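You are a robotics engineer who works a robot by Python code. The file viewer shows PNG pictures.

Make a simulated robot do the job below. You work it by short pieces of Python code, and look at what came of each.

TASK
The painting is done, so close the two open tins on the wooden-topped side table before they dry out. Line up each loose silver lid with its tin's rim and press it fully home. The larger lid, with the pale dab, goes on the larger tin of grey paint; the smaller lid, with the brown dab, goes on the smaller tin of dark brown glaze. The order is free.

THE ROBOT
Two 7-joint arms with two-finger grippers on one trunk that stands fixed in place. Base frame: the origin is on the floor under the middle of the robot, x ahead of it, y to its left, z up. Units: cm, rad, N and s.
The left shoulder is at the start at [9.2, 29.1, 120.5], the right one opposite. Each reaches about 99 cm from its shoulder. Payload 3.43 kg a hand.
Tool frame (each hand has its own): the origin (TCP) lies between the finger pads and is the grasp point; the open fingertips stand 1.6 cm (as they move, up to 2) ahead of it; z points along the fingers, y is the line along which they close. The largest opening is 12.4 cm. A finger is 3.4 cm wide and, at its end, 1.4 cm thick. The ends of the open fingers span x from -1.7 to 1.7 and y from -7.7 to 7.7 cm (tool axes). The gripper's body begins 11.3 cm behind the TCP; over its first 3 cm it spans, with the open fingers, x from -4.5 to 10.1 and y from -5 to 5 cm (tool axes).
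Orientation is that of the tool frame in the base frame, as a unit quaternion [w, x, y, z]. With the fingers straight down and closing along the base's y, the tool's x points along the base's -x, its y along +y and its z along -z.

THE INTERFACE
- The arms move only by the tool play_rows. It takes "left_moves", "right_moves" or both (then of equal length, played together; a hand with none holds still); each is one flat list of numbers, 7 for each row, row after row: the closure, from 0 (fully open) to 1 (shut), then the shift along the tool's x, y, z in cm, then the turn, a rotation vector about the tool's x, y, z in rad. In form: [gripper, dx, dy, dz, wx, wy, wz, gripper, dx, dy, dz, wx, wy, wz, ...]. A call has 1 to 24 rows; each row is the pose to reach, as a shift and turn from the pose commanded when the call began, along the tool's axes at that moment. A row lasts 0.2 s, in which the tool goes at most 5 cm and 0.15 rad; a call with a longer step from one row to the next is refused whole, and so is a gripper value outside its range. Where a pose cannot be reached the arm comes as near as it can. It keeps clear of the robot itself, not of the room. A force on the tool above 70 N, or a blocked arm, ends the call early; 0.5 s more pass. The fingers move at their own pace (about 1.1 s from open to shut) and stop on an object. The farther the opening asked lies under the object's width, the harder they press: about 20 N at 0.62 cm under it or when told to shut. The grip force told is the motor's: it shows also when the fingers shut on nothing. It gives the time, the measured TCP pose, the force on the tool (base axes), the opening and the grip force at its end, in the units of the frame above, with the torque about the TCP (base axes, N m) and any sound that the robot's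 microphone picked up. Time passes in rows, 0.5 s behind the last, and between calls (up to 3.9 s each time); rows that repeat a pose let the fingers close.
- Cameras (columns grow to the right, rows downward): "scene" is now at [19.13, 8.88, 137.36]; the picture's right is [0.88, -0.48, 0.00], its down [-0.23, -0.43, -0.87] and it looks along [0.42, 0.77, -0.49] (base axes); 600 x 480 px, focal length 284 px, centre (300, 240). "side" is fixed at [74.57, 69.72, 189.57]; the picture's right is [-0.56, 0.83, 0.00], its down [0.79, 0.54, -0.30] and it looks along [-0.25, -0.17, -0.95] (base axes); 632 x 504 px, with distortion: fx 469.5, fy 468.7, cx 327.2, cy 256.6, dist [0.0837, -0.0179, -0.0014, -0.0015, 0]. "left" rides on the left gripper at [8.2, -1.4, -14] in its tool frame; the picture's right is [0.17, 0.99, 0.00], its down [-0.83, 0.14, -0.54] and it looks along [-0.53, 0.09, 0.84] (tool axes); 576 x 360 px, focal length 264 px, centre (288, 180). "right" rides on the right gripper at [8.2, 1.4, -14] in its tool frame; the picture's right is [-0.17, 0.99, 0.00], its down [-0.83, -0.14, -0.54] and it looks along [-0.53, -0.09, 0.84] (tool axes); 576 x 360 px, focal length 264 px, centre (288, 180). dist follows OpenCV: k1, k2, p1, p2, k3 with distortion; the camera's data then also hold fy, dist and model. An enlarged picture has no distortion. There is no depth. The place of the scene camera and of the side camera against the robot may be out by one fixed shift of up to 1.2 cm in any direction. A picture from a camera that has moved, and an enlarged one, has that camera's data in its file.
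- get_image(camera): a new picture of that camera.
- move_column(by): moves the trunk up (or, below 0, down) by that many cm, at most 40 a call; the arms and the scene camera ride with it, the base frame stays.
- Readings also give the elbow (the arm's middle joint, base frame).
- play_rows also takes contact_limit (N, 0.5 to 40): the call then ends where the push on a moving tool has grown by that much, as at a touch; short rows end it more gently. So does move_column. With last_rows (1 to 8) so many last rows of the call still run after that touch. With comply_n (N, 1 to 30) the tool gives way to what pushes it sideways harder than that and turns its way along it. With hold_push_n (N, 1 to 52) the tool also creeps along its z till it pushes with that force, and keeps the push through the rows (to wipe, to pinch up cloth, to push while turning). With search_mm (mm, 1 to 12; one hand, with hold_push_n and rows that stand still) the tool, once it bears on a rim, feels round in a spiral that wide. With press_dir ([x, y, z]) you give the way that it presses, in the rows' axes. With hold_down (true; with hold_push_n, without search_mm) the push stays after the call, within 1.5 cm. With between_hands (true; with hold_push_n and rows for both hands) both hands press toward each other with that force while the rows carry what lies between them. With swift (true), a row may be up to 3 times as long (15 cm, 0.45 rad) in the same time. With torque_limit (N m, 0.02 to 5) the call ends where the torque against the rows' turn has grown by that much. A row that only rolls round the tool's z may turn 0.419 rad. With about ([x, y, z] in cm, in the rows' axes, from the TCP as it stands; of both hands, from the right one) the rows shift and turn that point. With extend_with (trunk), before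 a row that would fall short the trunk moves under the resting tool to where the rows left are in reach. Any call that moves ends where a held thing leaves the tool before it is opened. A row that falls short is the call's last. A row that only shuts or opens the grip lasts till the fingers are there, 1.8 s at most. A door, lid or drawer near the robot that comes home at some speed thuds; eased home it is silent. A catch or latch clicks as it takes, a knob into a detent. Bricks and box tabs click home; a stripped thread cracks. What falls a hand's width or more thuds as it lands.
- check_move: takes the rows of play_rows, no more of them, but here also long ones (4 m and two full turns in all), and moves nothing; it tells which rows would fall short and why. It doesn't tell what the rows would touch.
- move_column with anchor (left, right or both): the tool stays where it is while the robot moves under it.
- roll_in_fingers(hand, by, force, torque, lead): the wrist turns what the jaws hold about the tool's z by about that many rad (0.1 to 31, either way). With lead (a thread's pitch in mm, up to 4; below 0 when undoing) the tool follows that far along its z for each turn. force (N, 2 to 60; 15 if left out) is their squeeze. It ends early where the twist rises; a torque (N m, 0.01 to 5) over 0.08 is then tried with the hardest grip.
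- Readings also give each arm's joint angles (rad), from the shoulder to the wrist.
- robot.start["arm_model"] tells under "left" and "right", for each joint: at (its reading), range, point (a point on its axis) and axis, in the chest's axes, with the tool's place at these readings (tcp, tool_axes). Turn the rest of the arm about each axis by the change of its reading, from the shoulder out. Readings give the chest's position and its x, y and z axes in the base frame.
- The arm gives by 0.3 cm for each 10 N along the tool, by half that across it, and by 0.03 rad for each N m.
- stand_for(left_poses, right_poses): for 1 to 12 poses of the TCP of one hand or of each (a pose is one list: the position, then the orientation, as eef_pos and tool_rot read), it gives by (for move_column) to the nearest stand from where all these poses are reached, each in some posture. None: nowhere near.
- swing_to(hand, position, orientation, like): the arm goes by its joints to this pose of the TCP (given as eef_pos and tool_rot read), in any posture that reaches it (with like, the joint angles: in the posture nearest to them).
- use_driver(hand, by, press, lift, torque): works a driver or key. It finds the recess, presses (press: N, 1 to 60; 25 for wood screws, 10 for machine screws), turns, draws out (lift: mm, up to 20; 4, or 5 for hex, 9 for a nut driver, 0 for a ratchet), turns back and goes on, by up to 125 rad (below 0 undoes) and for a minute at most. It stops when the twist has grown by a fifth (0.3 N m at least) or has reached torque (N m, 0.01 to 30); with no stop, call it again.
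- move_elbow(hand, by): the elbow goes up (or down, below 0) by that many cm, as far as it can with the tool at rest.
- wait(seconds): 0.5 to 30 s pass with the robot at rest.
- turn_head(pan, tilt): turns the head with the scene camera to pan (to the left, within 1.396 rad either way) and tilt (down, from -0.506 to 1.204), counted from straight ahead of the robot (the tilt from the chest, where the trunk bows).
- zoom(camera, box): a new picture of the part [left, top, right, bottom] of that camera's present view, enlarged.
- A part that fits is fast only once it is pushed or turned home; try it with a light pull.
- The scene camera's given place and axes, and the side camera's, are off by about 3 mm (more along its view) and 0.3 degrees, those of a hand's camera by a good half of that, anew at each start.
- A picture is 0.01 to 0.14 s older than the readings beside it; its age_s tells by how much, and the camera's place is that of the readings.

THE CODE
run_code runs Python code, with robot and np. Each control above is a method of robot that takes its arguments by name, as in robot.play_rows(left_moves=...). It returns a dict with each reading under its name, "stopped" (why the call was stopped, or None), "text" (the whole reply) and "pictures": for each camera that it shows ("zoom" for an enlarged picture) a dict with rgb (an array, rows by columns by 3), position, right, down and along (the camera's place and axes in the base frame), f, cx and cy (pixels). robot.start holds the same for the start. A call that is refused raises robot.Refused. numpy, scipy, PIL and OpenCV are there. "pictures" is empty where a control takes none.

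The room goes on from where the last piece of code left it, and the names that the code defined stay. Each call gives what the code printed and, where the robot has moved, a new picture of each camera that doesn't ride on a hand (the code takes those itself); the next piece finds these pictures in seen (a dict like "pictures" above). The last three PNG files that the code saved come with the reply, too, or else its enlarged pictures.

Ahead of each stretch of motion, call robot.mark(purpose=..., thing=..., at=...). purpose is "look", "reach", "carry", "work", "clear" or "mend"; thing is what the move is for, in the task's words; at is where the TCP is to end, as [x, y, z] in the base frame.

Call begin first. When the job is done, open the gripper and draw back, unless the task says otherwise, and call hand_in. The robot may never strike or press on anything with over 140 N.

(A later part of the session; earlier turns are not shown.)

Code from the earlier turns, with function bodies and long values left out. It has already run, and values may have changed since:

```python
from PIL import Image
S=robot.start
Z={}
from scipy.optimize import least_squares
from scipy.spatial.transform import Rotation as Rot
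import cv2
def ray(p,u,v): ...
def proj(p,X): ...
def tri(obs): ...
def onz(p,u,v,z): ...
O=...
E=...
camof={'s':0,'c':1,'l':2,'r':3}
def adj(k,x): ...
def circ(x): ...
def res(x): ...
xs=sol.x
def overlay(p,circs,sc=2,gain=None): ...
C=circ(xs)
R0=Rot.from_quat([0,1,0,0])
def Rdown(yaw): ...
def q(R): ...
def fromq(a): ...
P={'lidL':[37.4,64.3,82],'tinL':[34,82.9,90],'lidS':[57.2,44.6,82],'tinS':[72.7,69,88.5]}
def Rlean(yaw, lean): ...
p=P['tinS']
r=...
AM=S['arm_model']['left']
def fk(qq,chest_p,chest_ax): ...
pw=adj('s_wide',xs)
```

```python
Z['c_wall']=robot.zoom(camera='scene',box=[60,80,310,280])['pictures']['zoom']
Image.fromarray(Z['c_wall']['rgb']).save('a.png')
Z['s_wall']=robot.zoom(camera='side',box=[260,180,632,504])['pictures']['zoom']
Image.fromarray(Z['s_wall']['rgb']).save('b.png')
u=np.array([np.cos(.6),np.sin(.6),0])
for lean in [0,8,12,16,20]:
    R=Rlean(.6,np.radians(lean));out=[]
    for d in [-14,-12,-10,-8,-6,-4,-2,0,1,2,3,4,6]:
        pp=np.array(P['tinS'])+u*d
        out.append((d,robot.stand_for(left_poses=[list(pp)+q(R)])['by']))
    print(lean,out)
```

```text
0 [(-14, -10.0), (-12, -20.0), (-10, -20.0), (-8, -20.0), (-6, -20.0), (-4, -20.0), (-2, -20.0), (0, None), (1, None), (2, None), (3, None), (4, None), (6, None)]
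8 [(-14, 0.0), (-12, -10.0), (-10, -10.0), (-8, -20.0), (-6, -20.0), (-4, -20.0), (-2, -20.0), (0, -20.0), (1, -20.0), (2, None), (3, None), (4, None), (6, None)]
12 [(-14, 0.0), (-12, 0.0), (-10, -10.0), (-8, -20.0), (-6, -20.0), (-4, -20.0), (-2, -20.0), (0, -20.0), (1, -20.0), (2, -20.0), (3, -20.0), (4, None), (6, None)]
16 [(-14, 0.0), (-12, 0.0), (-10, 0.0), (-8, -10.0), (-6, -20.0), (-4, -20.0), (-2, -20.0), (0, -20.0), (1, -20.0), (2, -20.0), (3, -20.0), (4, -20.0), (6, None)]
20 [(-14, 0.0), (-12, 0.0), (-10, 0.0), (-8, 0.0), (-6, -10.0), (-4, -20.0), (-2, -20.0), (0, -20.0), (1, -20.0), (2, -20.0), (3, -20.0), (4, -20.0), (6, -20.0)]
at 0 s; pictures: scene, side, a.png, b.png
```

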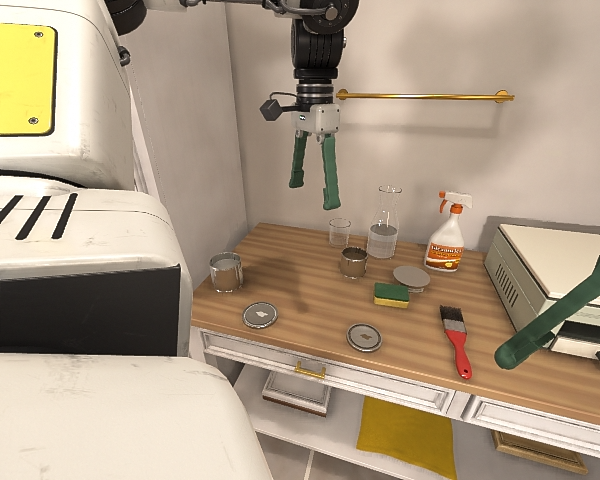

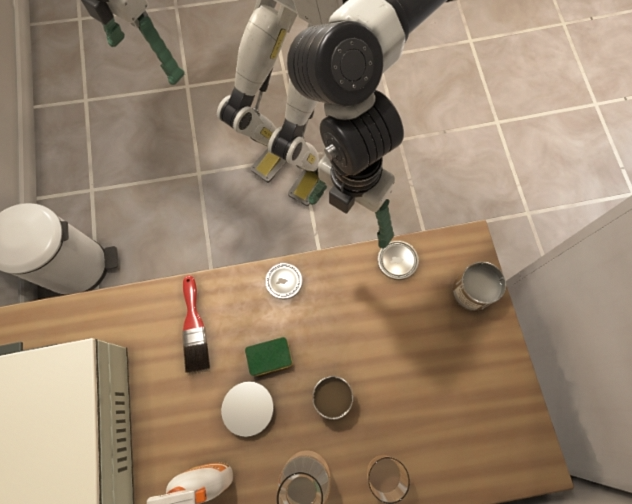

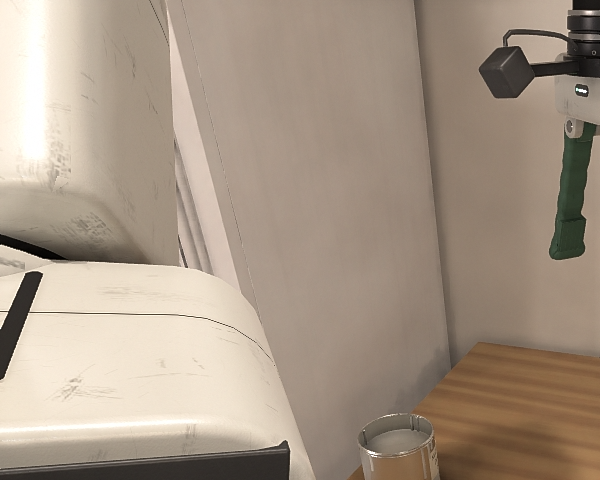

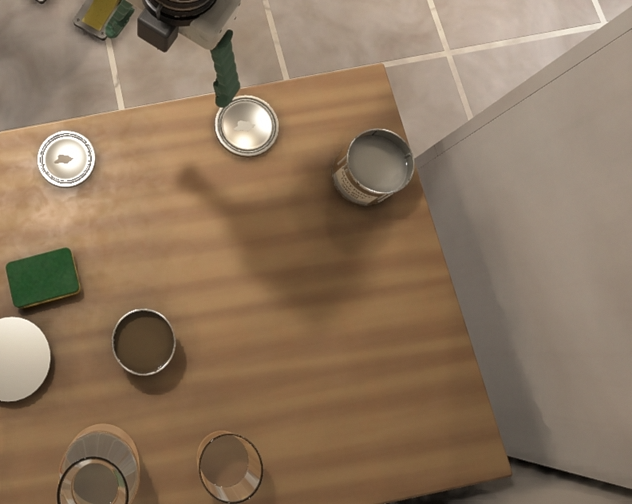

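```python
d2r=np.radians
for yl in [0,30,60,90]:
    ps=[]
    for n,R in [('lidL',Rlean(d2r(yl),0)),('tinL',Rlean(d2r(yl),0)),('lidS',Rlean(d2r(36),d2r(14))),('tinS',Rlean(d2r(36),d2r(14)))]:
        ps+=[P[n]+q(R),list(np.array(P[n])+[0,0,7])+q(R)]
    print(yl,robot.stand_for(left_poses=ps)['by'])
Z['l_f2']=robot.zoom(camera='left',box=[330,145,474,235])['pictures']['zoom']
Image.fromarray(Z['l_f2']['rgb']).save('a.png')
Z['c_f2']=robot.zoom(camera='scene',box=[272,156,322,196])['pictures']['zoom']
Image.fromarray(np.clip(Z['c_f2']['rgb']*2.2,0,255).astype(np.uint8)).save('b.png')
Z['c_f3']=robot.zoom(camera='scene',box=[480,300,580,380])['pictures']['zoom']
Image.fromarray(np.clip(Z['c_f3']['rgb']*1.6,0,255).astype(np.uint8)).save('c.png')
```

```text
0 -10.0
30 -10.0
60 -10.0
90 -10.0
at 0 s; pictures: scene, side, a.png, b.png, c.png
```

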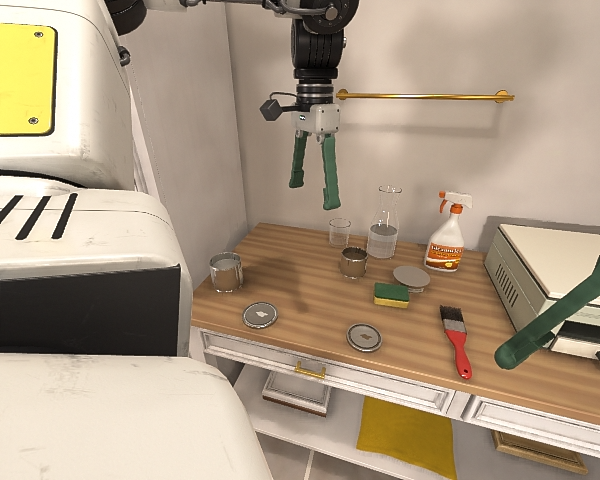

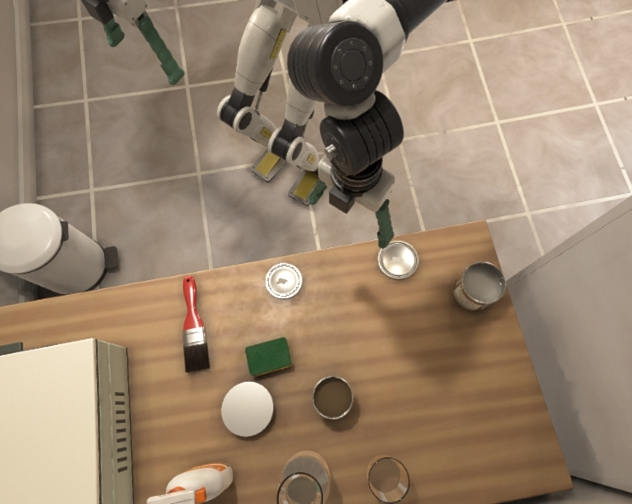

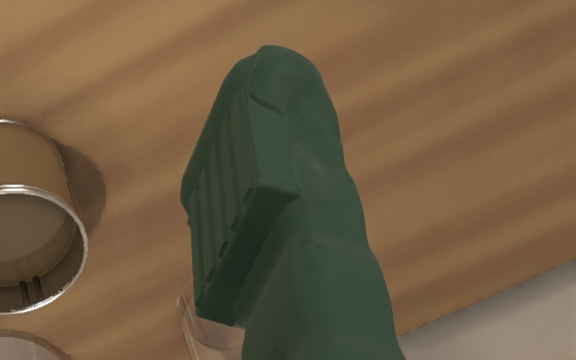

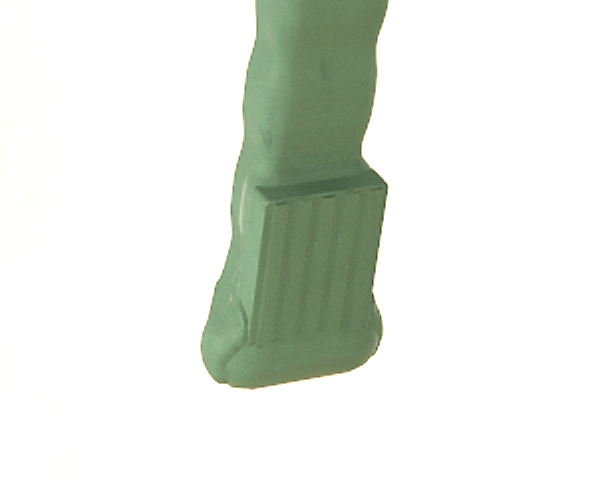

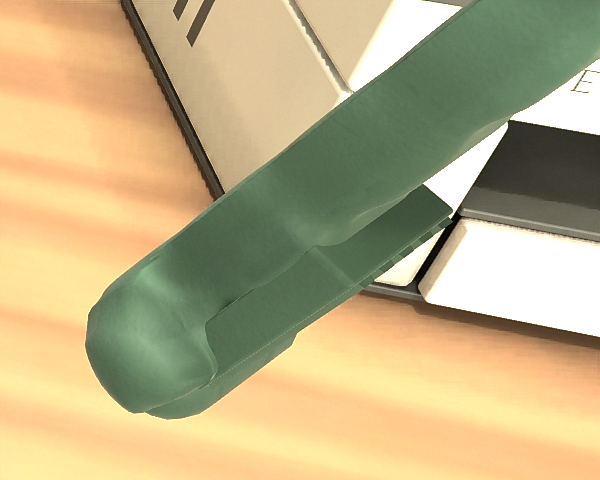

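```python
RS=Rlean(d2r(36),d2r(14))
base=[P['tinS']+q(RS)]
for n,R in [('lidL',Rlean(d2r(30),0)),('tinL',Rlean(d2r(30),0)),('lidS',RS),('tinS',RS)]:
    print(n,[(h,robot.stand_for(left_poses=base+[list(np.array(P[n])+[0,0,h])+q(R)])['by']) for h in [0,4,7,12]])
for lean in [0,4,8,12,16,20]:
    R=Rlean(d2r(36),d2r(lean))
    print(lean,robot.stand_for(left_poses=[P['lidS']+q(R),P['tinS']+q(R),list(np.array(P['tinS'])+[0,0,4])+q(R)])['by'])
def cur(r): return np.array(r['left_eef_pos']),fromq(r['left_tool_rot'])
def torows(p0,Ra,poses):
    rows=[]
    for g,p,R in poses:
        rows+=[float(g)]+list(map(float,Ra.inv().apply(np.array(p)-p0)))+list(map(float,(Ra.inv()*R).as_rotvec()))
    return rows
p0,Ra=cur(S)
for lean in [0,10,20,35,50]:
    R=Rlean(d2r(36),d2r(lean))
    print(lean,robot.check_move(left_moves=torows(p0,Ra,[(0,P['lidS'],R),(0,np.array(P['tinS'])+[0,0,5],R),(0,P['tinS'],R)]))['text'])
for yaw in [0,30,60,90]:
    R=Rlean(d2r(yaw),0)
    print(yaw,robot.check_move(left_moves=torows(p0,Ra,[(0,P['lidL'],R),(0,np.array(P['tinL'])+[0,0,5],R),(0,P['tinL'],R)]))['text'])
```

```text
lidL [(0, -20.0), (4, -20.0), (7, -20.0), (12, -20.0)]
tinL [(0, -20.0), (4, -10.0), (7, -10.0), (12, -10.0)]
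lidS [(0, -20.0), (4, -20.0), (7, -10.0), (12, -10.0)]
tinS [(0, -20.0), (4, -20.0), (7, -20.0), (12, -10.0)]
0 None
4 None
8 -10.0
12 -20.0
16 -20.0
20 -20.0
0 left hand would fall short: row 2, 3 (row 2: joint 2 at its end (1 is at the shoulder); short by 7.8 cm and 0.0 rad; the last pose is in reach with the trunk moved by -5.0 cm; with extend_with the robot looks for a place from which the rows are in reach)
10 left hand would fall short: row 2 (row 2: joint 2 at its end (1 is at the shoulder); short by 0.3 cm and 0.0 rad; another posture of the arm reaches the last pose; with extend_with the robot looks for a place from which the rows are in reach)
20 left hand would fall short: row 1 (row 1: joint 1, 5, 7 at its end (1 is at the shoulder); short by 2.3 cm and 0.052 rad; another posture of the arm reaches the last pose; with extend_with the robot looks for a place from which the rows are in reach)
35 left hand would fall short: row 1, 2 (row 1: joint 5, 7 at its end (1 is at the shoulder); short by 9.5 cm and 0.227 rad; another posture of the arm reaches the last pose; with extend_with the robot looks for a place from which the rows are in reach)
50 left hand would fall short: row 1, 2 (row 1: joint 7 at its end (1 is at the shoulder); short by 13.9 cm and 0.384 rad; another posture of the arm reaches the last pose; with extend_with the robot looks for a place from which the rows are in reach)
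0 every row is in reach
30 every row is in reach
60 every row is in reach
90 left hand would fall short: row 1, 2 (row 1: joint 5, 7 at its end (1 is at the shoulder); short by 11.9 cm and 0.506 rad; another posture of the arm reaches the last pose; with extend_with the robot looks for a place from which the rows are in reach)
at 0 s; pictures: scene, side
```

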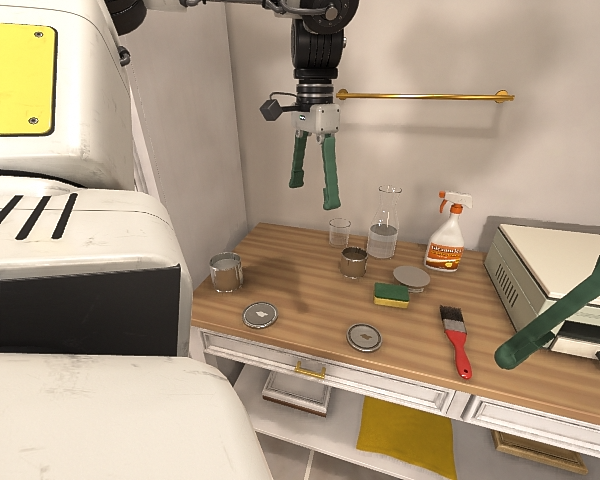

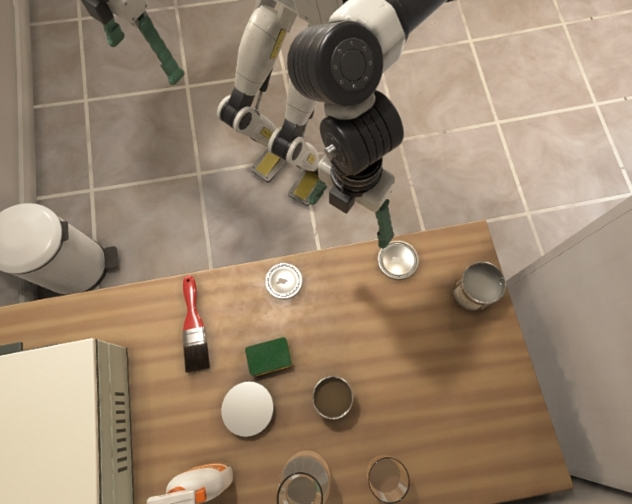

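```python
robot.mark(purpose='reach',thing='larger lid',at=[37.4,64.3,82.1])
r=robot.move_column(by=-10)
print(r['text'])
```

```text
clock: 1.8
left_eef_pos: [47.79, 55.3, 107.18]
left_tool_rot: [0.0, 0.0, 1.0, 0.001]
left_contact_force: [0.1, -0.7, 0.3]
left_moment: [0.0, -0.02, 0.0]
left_finger_gap: 12.41
left_grasp_force: 0.0
left_joint angles: [0.485, 2.344, 0.269, 1.724, -1.463, 0.752, 1.944]
left_elbow: [18.82, 56.17, 137.57]
right_eef_pos: [43.21, 7.01, 106.21]
right_tool_rot: [-0.01, 0.002, 1.0, 0.002]
right_contact_force: [-0.9, -1.0, 0.6]
right_moment: [-0.01, -0.01, 0.0]
right_finger_gap: 12.4
right_grasp_force: 0.0
right_joint angles: [2.962, -0.11, -1.553, 1.587, -1.463, 0.749, -2.962]
right_elbow: [38.96, -21.76, 136.12]
trunk travel left (down, up): [-25.9, 33.2]
chest position: [9.44, 0.03, 112.34]
chest axes: [[0.7936, 0.0002, -0.6085], [0.0, 1.0, 0.0002], [0.6085, -0.0002, 0.7936]]
head pan, tilt: [1.07, 0.511]
at 2 s; pictures: scene, side
```

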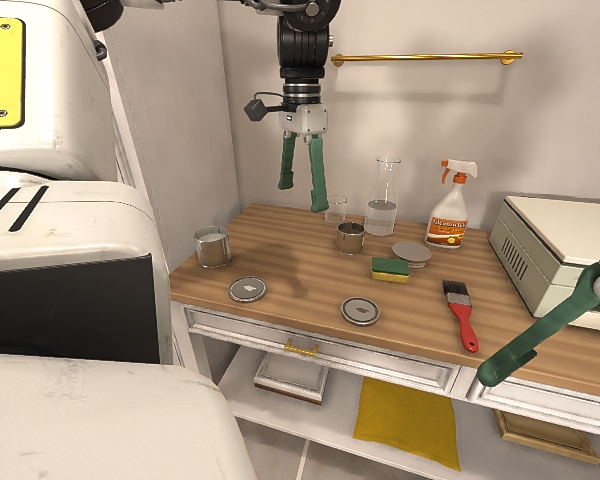

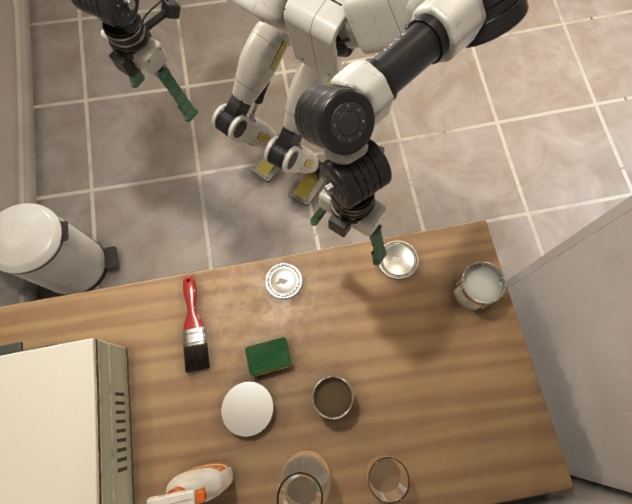

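```python
last=r
def zoomat(cam,X,rad,name=None):
    p=robot.get_image(camera=cam)['pictures'][cam]
    H,W=p['rgb'].shape[:2]
    t=np.linspace(0,2*np.pi,24)
    uv=proj(p,np.array(X)+np.c_[rad*np.cos(t),rad*np.sin(t),0*t])
    lo=uv.min(0);hi=uv.max(0);c=(lo+hi)/2
    s=min(1,max((hi[0]-lo[0])/W,(hi[1]-lo[1])/H,1/8))
    l=np.clip(c[0]-s*W/2,0,W-s*W);tp=np.clip(c[1]-s*H/2,0,H-s*H)
    z=robot.zoom(camera=cam,box=[float(l),float(tp),float(l+s*W),float(tp+s*H)])['pictures']['zoom']
    if name: Z[name]=z
    return z
zoomat('left',[57.2,44.6,81],5.2,'l1_lidS');zoomat('left',[72.7,69,86],6,'l1_tinS')
POSE={'l':S,'l1':last}
p0,Ra=cur(last)
up=lambda p,h:np.array(p)+[0,0,h]
for yaw in [0,20,40,60]:
    R=Rlean(d2r(yaw),0)
    print(yaw,robot.check_move(left_moves=torows(p0,Ra,[(0,up(P['lidL'],7),R),(0,P['lidL'],R),(0,up(P['lidL'],12),R),(0,up(P['tinL'],5),R),(0,P['tinL'],R)]))['text'])
RL=Rlean(d2r(40),0)
for yaw in [0,20,35]:
  for lean in [0,5,10,15]:
    R=Rlean(d2r(yaw),d2r(lean))
    print(yaw,lean,robot.check_move(left_moves=torows(p0,Ra,[(0,P['lidL'],RL),(0,up(P['tinL'],5),RL),(0,up(P['lidS'],7),R),(0,P['lidS'],R),(0,up(P['lidS'],10),R),(0,up(P['tinS'],5),R),(0,P['tinS'],R)]))['text'])
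```

```text
0 every row is in reach
20 every row is in reach
40 every row is in reach
60 every row is in reach
0 0 left hand would fall short: row 6, 7 (row 6: joint 2 at its end (1 is at the shoulder); short by 8.4 cm and 0.0 rad; another posture of the arm reaches the last pose; with extend_with the robot looks for a place from which the rows are in reach)
0 5 left hand would fall short: row 6, 7 (row 6: joint 2 at its end (1 is at the shoulder); short by 3.9 cm and 0.0 rad; another posture of the arm reaches the last pose; with extend_with the robot looks for a place from which the rows are in reach)
0 10 every row is in reach
0 15 every row is in reach
20 0 left hand would fall short: row 6, 7 (row 6: joint 2 at its end (1 is at the shoulder); short by 8.4 cm and 0.0 rad; another posture of the arm reaches the last pose; with extend_with the robot looks for a place from which the rows are in reach)
20 5 left hand would fall short: row 6, 7 (row 6: joint 2 at its end (1 is at the shoulder); short by 4.1 cm and 0.0 rad; another posture of the arm reaches the last pose; with extend_with the robot looks for a place from which the rows are in reach)
20 10 every row is in reach
20 15 every row is in reach
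35 0 left hand would fall short: row 6, 7 (row 6: joint 2 at its end (1 is at the shoulder); short by 8.4 cm and 0.0 rad; another posture of the arm reaches the last pose; with extend_with the robot looks for a place from which the rows are in reach)
35 5 left hand would fall short: row 6, 7 (row 6: joint 2 at its end (1 is at the shoulder); short by 4.5 cm and 0.0 rad; another posture of the arm reaches the last pose; with extend_with the robot looks for a place from which the rows are in reach)
35 10 left hand would fall short: row 3, 4, 5, 6 (row 3: joint 5, 7 at its end (1 is at the shoulder); short by 3.4 cm and 0.017 rad; another posture of the arm reaches the last pose; with extend_with the robot looks for a place from which the rows are in reach)
35 15 left hand would fall short: row 3, 4, 5 (row 3: joint 5, 7 at its end (1 is at the shoulder); short by 6.3 cm and 0.052 rad; another posture of the arm reaches the last pose; with extend_with the robot looks for a place from which the rows are in reach)
at 2 s; pictures: scene, side, 192_zoom.png, 194_zoom.png
```

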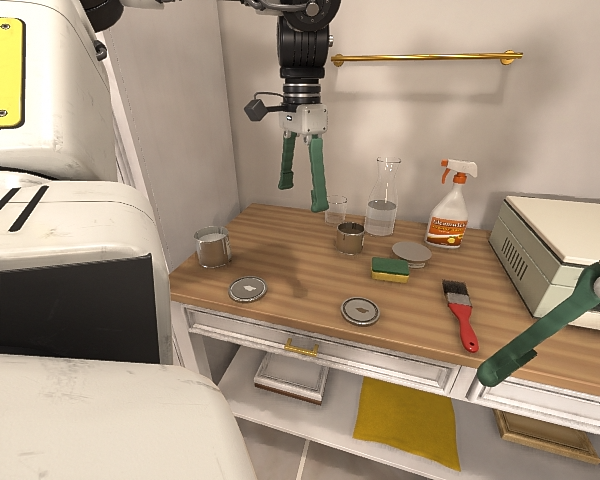

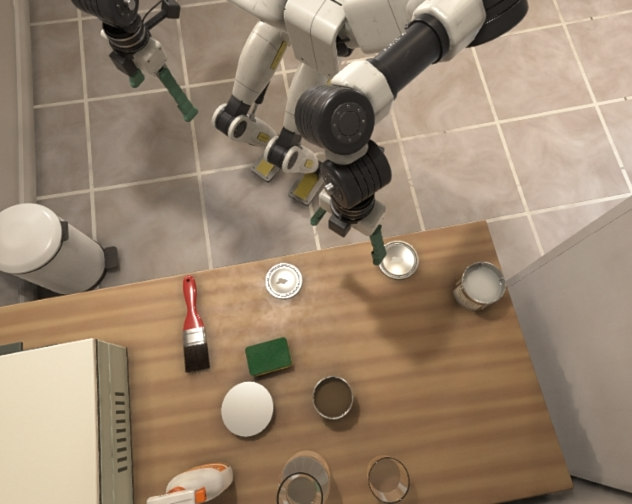

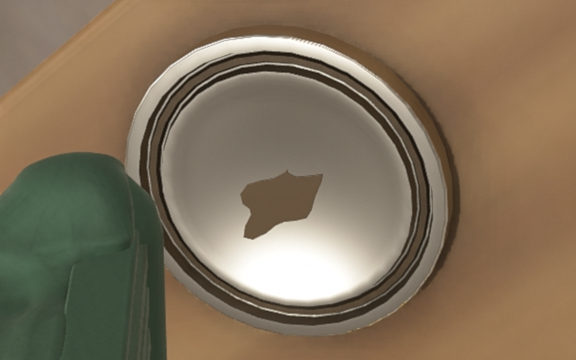

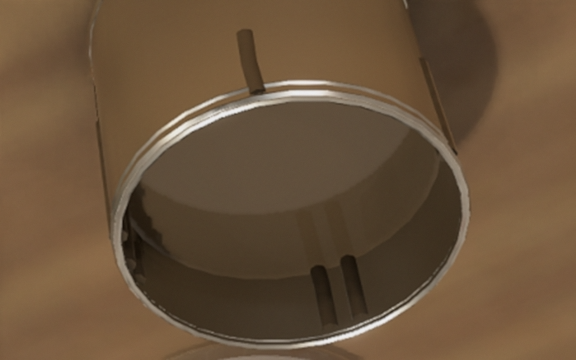

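```python
from scipy.interpolate import BSpline
def bez(pts,n=400):
    pts=np.array(pts,float);k=len(pts)-1
    from math import comb
    t=np.linspace(0,1,n)[:,None]
    return sum(comb(k,i)*t**i*(1-t)**(k-i)*pts[i] for i in range(k+1))
def path(ctrl,R1,g0,g1,n,gspan=(0,1),rspan=(0,1)):
    p0,Ra=cur(last)
    c=bez([p0]+list(ctrl));s=np.r_[0,np.cumsum(np.linalg.norm(np.diff(c,axis=0),axis=1))];s/=s[-1]
    rv=(Ra.inv()*R1).as_rotvec();poses=[]
    for i in range(1,n+1):
        t=i/n;e=t*t*(3-2*t)
        p=np.array([np.interp(e,s,c[:,j]) for j in range(3)])
        eg=np.clip((t-gspan[0])/(gspan[1]-gspan[0]),0,1);er=np.clip((e-rspan[0])/(rspan[1]-rspan[0]),0,1)
        poses.append((g0+(g1-g0)*eg,p,Ra*Rot.from_rotvec(rv*er)))
    return poses
def play(poses,**kw):
    global last
    p0,Ra=cur(last)
    last=robot.play_rows(left_moves=torows(p0,Ra,poses),**kw)
    show(last);return last
def show(r):
    print('\n'.join(l for l in r['text'].split('\n') if not l.startswith(('right_','chest axes','head pan'))));print('stopped:',r['stopped'])
play(path([[39,63,99],[37.43,64.33,93],[37.43,64.33,86.5]],RL,0,0.08,11))
POSE['l2']=last
Z['l2_all']=robot.get_image(camera='left')['pictures']['left']
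zoomat('left',[37.43,64.33,81],5.4,'l2_lidL');zoomat('left',[34,82.9,88.4],5.6,'l2_tinL')
for k,f in zip(['l2_all','l2_lidL','l2_tinL'],'abc'): Image.fromarray(Z[k]['rgb']).save(f+'.png')
```

```text
clock: 4.3
left_eef_pos: [37.39, 64.39, 86.43]
left_tool_rot: [-0.001, -0.343, 0.939, -0.004]
left_contact_force: [0.6, -0.2, 0.2]
left_moment: [0.02, 0.03, 0.0]
left_finger_gap: 11.47
left_grasp_force: 0.1
left_joint angles: [0.862, 2.053, -0.469, 1.993, -1.157, 0.34, 2.602]
left_elbow: [10.52, 63.78, 127.41]
left joints allow a turn about the tool's z of: [5.76, -0.349]
trunk travel left (down, up): [-25.9, 33.2]
chest position: [9.54, -0.05, 112.16]
stopped: None
at 4 s; pictures: scene, side, a.png, b.png, c.png
```

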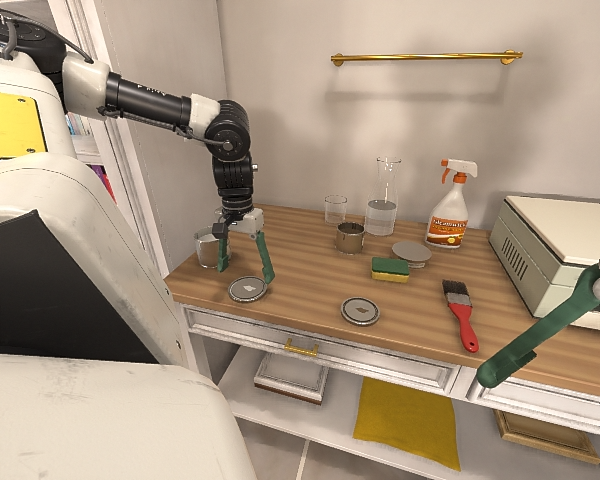

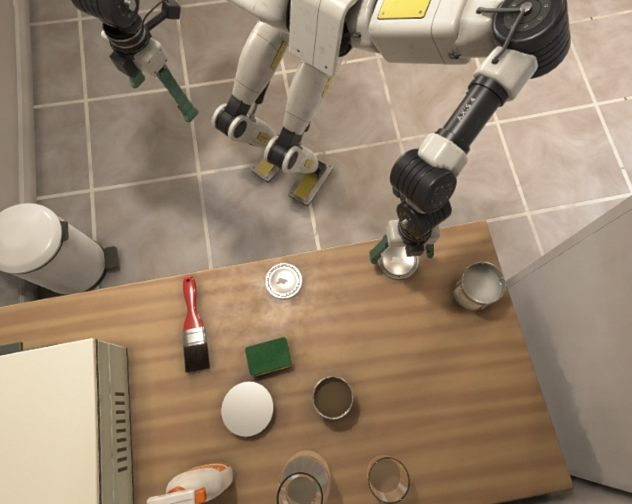

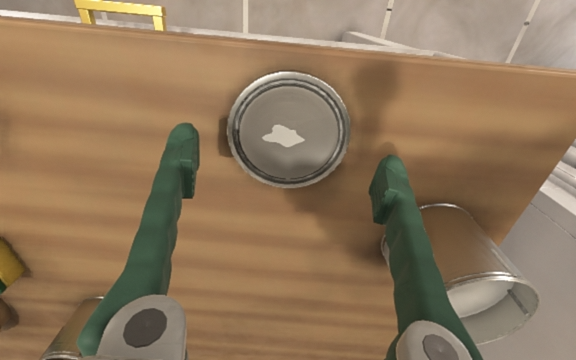

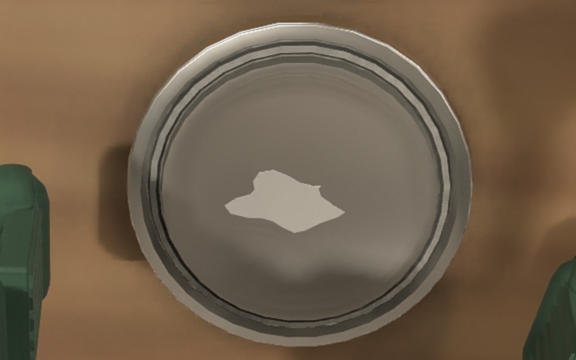

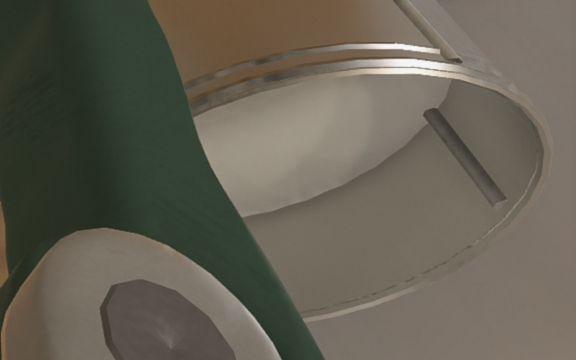

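```python
def adj(k,x):
    p=dict(Z[k]);i=camof[k[0]];e=x[3+6*i:9+6*i]
    M=np.c_[p['right'],p['down'],p['along']]
    R=Rot.from_rotvec(M@e[3:]).as_matrix()
    p['position']=p['position']+M@e[:3]+(x[:3] if i<2 else 0)
    for a in ['right','down','along']: p[a]=R@p[a]
    return p
O['Ltip'].append(('l2_lidL',345.5,211.5));O['Ltail'].append(('l2_lidL',224,206))
O['Stip'].append(('l1_lidS',323,174));O['Stail'].append(('l1_lidS',243.5,237))
E['lidL_top']['l2_lidL']=[(300,22),(385,43),(445,98),(472,185),(448,268),(385,326),(300,346),(215,324),(152,267),(127,185),(148,108),(212,43)]
E['tinL_top']['l2_tinL']=[(552,150),(535,205),(480,258),(400,300),(320,320),(530,100),(390,62),(280,75)]
E['tinS_top']['l1_tinS']=[(470,210),(450,270),(390,322),(290,346),(200,335),(135,295),(111,240),(135,178),(200,121),(310,93),(400,115),(452,160)]
sol=least_squares(res,xs,loss='soft_l1');xs=sol.x
def report():
    print(xs[:3],xs[3:27].reshape(4,6))
    for n,c in circ(xs).items():print(n,np.array(c))
    print(xs[44:].reshape(4,3),np.sqrt(np.mean(res(xs)**2)))
    print(np.sqrt(np.diag(np.linalg.inv(sol.jac.T@sol.jac)))[27:44])
report()
def fitc(p,pts,z=None,r=None,c0=None):
    def f(v):
        zz=z if z is not None else v[2]; rr=r if r is not None else v[2]
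        X=np.array([onz(p,a,b,zz) for a,b in pts]);return np.hypot(X[:,0]-v[0],X[:,1]-v[1])-rr
    s=least_squares(f,c0);return s.x,np.std(s.fun)
print('raw',fitc(Z['l2_lidL'],E['lidL_top']['l2_lidL'],r=4.84,c0=[37,64,81]))
print('adj',fitc(adj('l2_lidL',xs),E['lidL_top']['l2_lidL'],r=4.84,c0=[37,64,81]))
C=circ(xs)
overlay(adj('l2_lidL',xs),[C['lidL_top']]).save('a.png')
overlay(adj('l2_tinL',xs),[C['tinL_top']]).save('b.png')
zoomat('scene',[37.43,64.33,83],9,'c2');Image.fromarray(Z['c2']['rgb']).save('c.png')
```

```text
[-0.107 -0.365 -0.613] [[-0.082 -0.399  0.038  0.002 -0.003  0.001]
 [ 0.02  -0.034  0.361 -0.006 -0.001  0.001]
 [-0.049 -0.267 -0.183  0.007 -0.002 -0.002]
 [-0.092 -0.095 -0.031  0.001 -0.    -0.001]]
lidL_top [36.932 64.067 81.078  4.826]
lidL_bot [36.932 64.067 80.168  4.826]
lidS_top [56.67  44.351 81.135  4.327]
lidS_bot [56.67  44.351 80.168  4.327]
tinL_top [33.496 82.587 88.545  4.755]
tinL_bot [33.496 82.587 80.268  4.755]
tinS_top [72.135 68.731 86.986  4.222]
tinS_bot [72.135 68.731 80.268  4.222]
[[36.136 65.135 80.992]
 [38.64  62.76  80.978]
 [55.983 45.269 81.03 ]
 [58.185 43.142 81.034]] 0.9116484287155775
[0.216 0.075 0.101 0.043 0.014 0.072 0.099 0.051 0.013 0.099 0.121 0.045 0.015 0.093 0.118 0.039 0.014]
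raw (array([37.157, 64.499, 81.075]), np.float64(0.02007449458979469))
adj (array([36.94 , 64.093, 81.003]), np.float64(0.01827998663288202))
at 4 s; pictures: a.png, b.png, c.png
```

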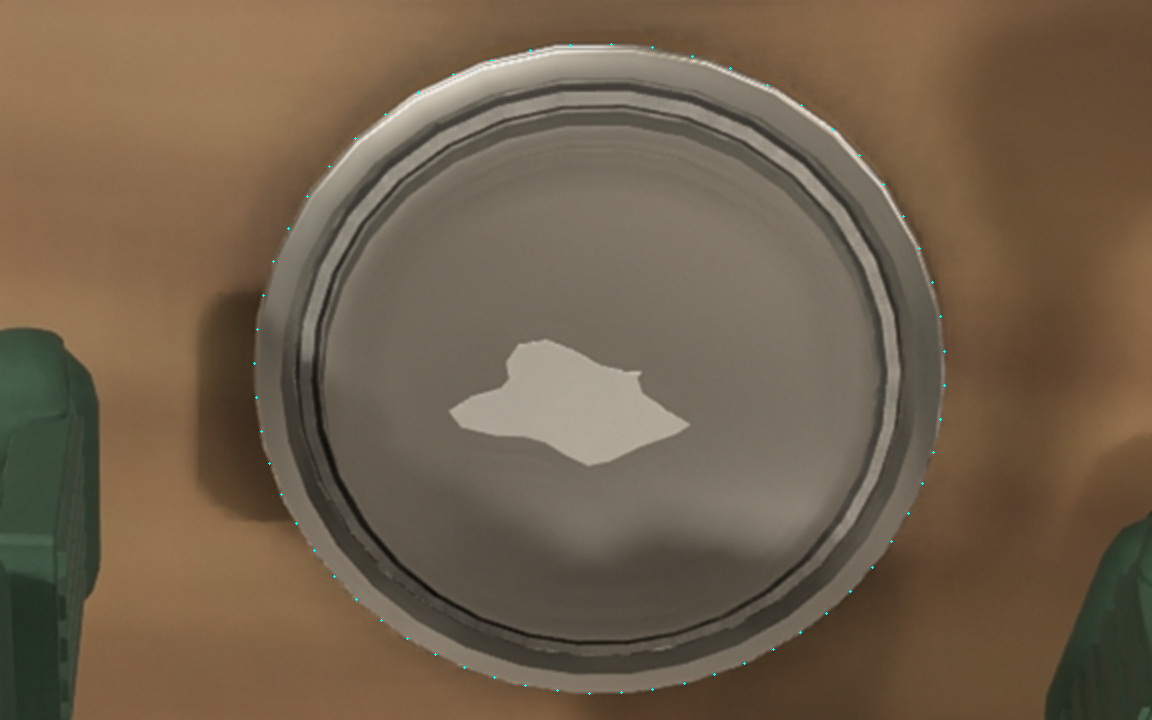

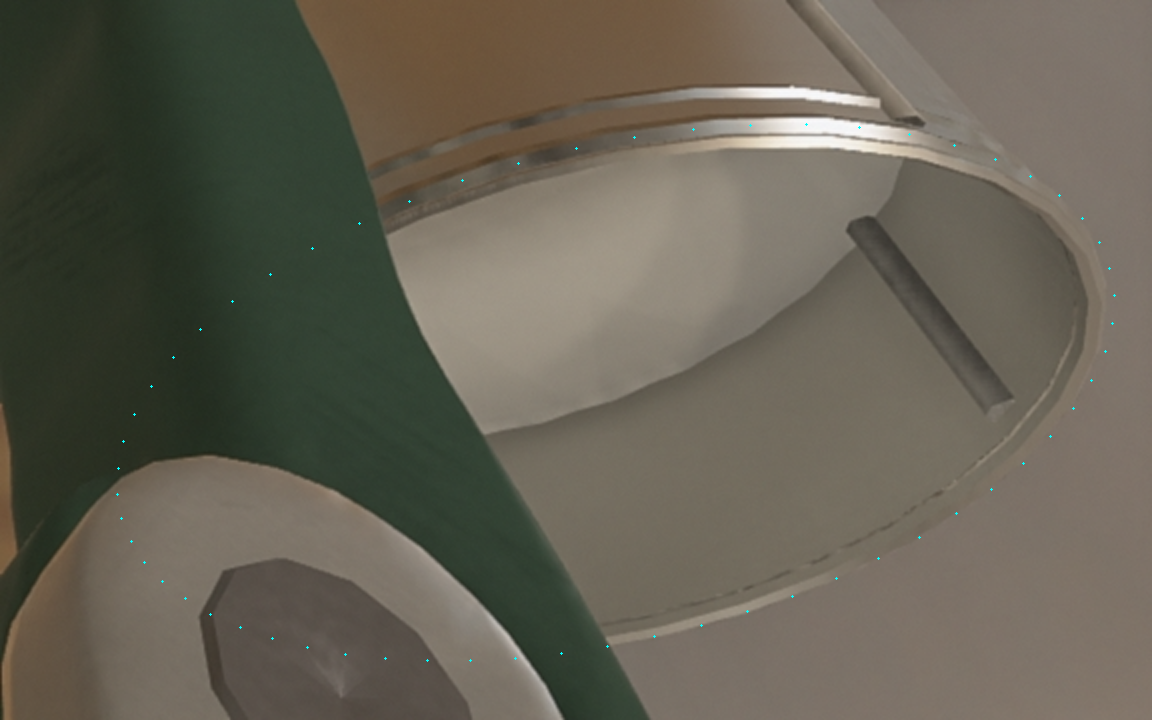

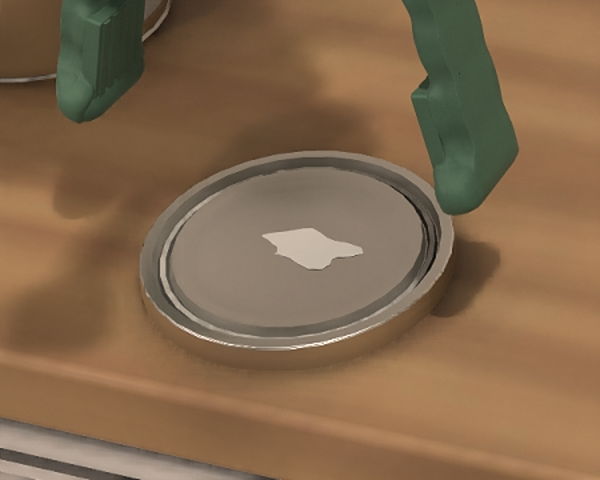

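```python
p0,Ra=cur(last)
tg=np.array([37.13,64.34])
zs=[86.0,85.5,85.0,84.5,84.0,83.5,83.05,82.7,82.45,82.28,82.15,82.04,81.94,81.84,81.74,81.64]
poses=[]
rv=(Ra.inv()*RL).as_rotvec()
for i,z in enumerate(zs):
    e=min(1,(i+1)/4)
    poses.append((0.08+0.05*e,np.r_[p0[:2]+(tg-p0[:2])*e,z],Ra*Rot.from_rotvec(rv*e)))
play(poses,contact_limit=3)
POSE['l3']=last
zoomat('left',[37.13,64.33,81],6.5,'l3_lidL');zoomat('scene',[37.13,64.33,82],8,'c3')
for k,f in zip(['l3_lidL','c3'],'abc'): Image.fromarray(Z[k]['rgb']).save(f+'.png')
```

```text
clock: 8.2
left_eef_pos: [37.11, 64.28, 81.76]
left_tool_rot: [0.0, -0.34, 0.941, 0.003]
left_contact_force: [0.0, -0.1, 0.6]
left_moment: [-0.02, -0.02, 0.01]
left_finger_gap: 10.8
left_grasp_force: 0.1
left_joint angles: [0.834, 1.983, -0.52, 2.004, -1.114, 0.232, 2.608]
left_elbow: [11.48, 65.1, 125.02]
left joints allow a turn about the tool's z of: [5.76, -0.349]
trunk travel left (down, up): [-25.9, 33.1]
chest position: [9.55, -0.07, 112.15]
stopped in row 16 (left hand): the force on the tool changed by as much as was asked; the commanded pose now lies on the row's line, as far along as the tool got
stopped: stopped in row 16 (left hand): the force on the tool changed by as much as was asked; the commanded pose now lies on the row's line, as far along as the tool got
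at 8 s; pictures: scene, side, a.png, b.png
```

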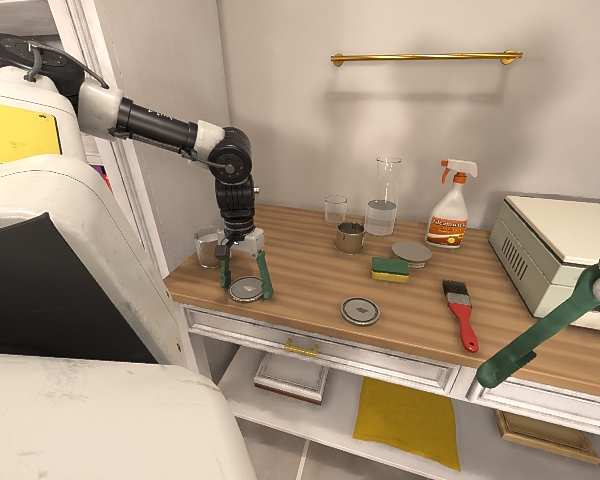

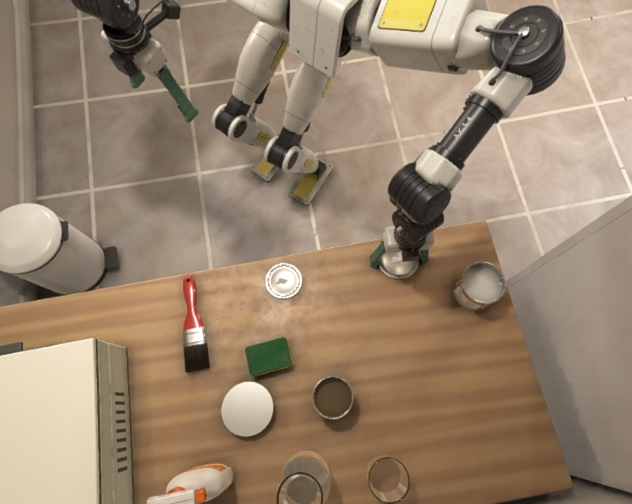

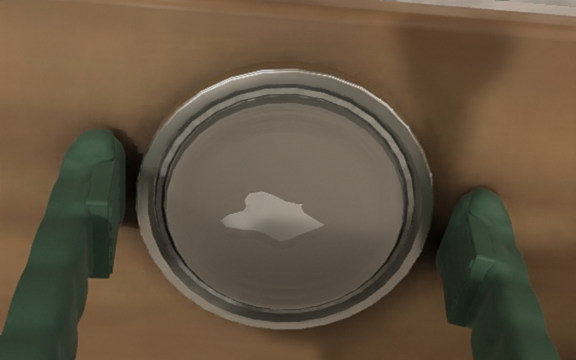

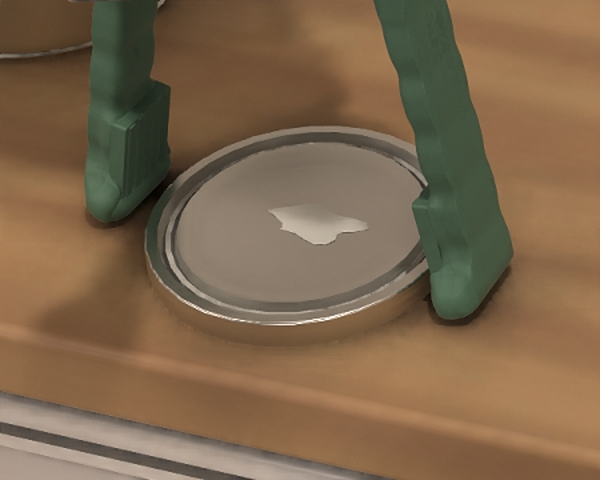

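```python
p0,Ra=cur(last)
pg=p0+[0,0,0.12]
play([(0.18,pg,Ra),(0.23,pg,Ra),(0.28,pg,Ra),(0.32,pg,Ra),(0.32,pg,Ra)])
POSE['l4']=last
zoomat('left',[37.13,64.33,81],5.8,'l4_lidL');zoomat('scene',[37.13,64.33,82],8,'c4')
for k,f in zip(['l4_lidL','c4'],'abc'): Image.fromarray(Z[k]['rgb']).save(f+'.png')
```

```text
clock: 9.4
left_eef_pos: [37.13, 64.26, 81.86]
left_tool_rot: [0.0, -0.34, 0.941, 0.003]
left_contact_force: [0.0, 0.5, 0.2]
left_mean force: [0.04, 0.01, 0.32]
left_moment: [0.03, -0.01, 0.03]
left_finger_gap: 9.79
left_grasp_force: 19.4
left_joint angles: [0.836, 1.984, -0.52, 2.004, -1.115, 0.236, 2.608]
left_elbow: [11.5, 64.86, 125.21]
left joints allow a turn about the tool's z of: [5.76, -0.349]
trunk travel left (down, up): [-25.9, 33.1]
chest position: [9.55, -0.06, 112.15]
stopped: None
at 9 s; pictures: scene, side, a.png, b.png
```

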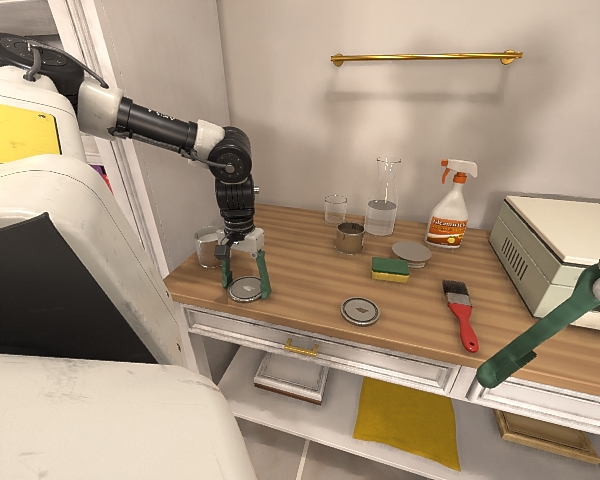

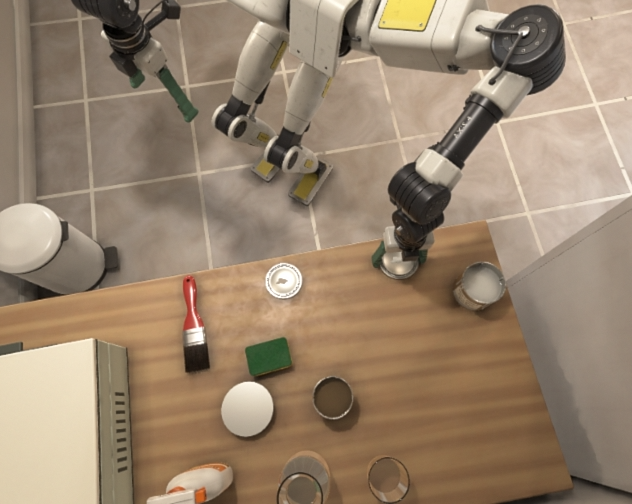

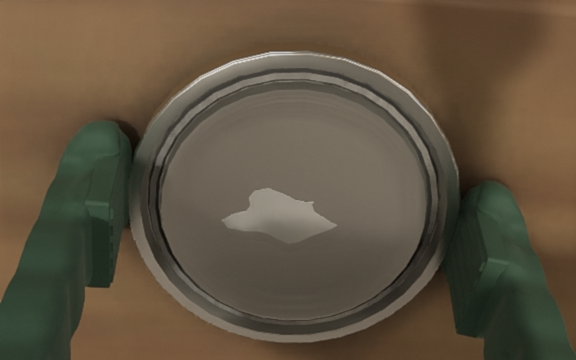

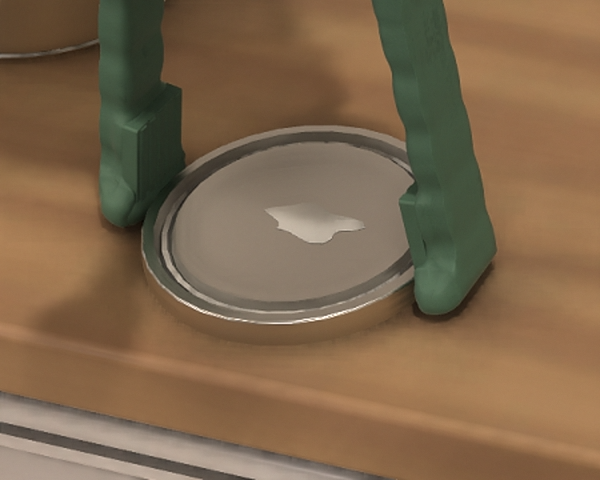

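```python
p0,Ra=cur(last);RLg=Ra
tin=np.array([33.7,82.75])
poses=path([p0+[0,0,13],[36.3,68.5,96],[*tin,97],[*tin,93.3]],Ra,.32,.32,14)
for g,p,R in poses: print(p,round(np.linalg.norm(p[:2]-tin),1))
assert all(p[2]>92.2 for g,p,R in poses if np.linalg.norm(p[:2]-tin)<14)
robot.mark(purpose='carry',thing='larger lid',at=[33.7,82.75,90.2])
play(poses)
POSE['l5']=last
zoomat('left',[*tin,91],7,'l5_lidL');zoomat('scene',[*tin,89],9,'c5');zoomat('side',[*tin,89],9,'s5')
for k,f in zip(['l5_lidL','c5','s5'],'abc'): Image.fromarray(Z[k]['rgb']).resize((Z[k]['rgb'].shape[1]*2,Z[k]['rgb'].shape[0]*2),Image.BICUBIC).save(f+'.png')
```

```text
[37.13  64.262 82.279] 18.8
[37.125 64.287 83.453] 18.8
[37.103 64.4   85.253] 18.7
[37.038 64.736 87.532] 18.3
[36.883 65.553 90.078] 17.5
[36.573 67.197 92.471] 15.8
[36.11  69.672 94.186] 13.3
[35.58  72.526 95.138] 10.4
[35.052 75.384 95.533] 7.5
[34.567 78.022 95.531] 4.8
[34.155 80.265 95.204] 2.5
[33.853 81.915 94.563] 0.8
[33.713 82.679 93.711] 0.1
[33.7  82.75 93.3 ] 0.0
clock: 12.6
left_eef_pos: [33.68, 82.74, 93.35]
left_tool_rot: [0.0, -0.34, 0.941, 0.002]
left_contact_force: [1.1, 0.3, 0.3]
left_moment: [-0.04, 0.01, 0.01]
left_finger_gap: 9.79
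left_grasp_force: 19.2
left_joint angles: [0.695, 2.149, -0.592, 1.36, -1.164, 0.668, 2.007]
left_elbow: [12.83, 62.33, 130.89]
left joints allow a turn about the tool's z of: [6.283, -1.047]
trunk travel left (down, up): [-25.9, 33.1]
chest position: [9.42, 0.07, 112.29]
stopped: None
at 13 s; pictures: scene, side, a.png, b.png, c.png
```

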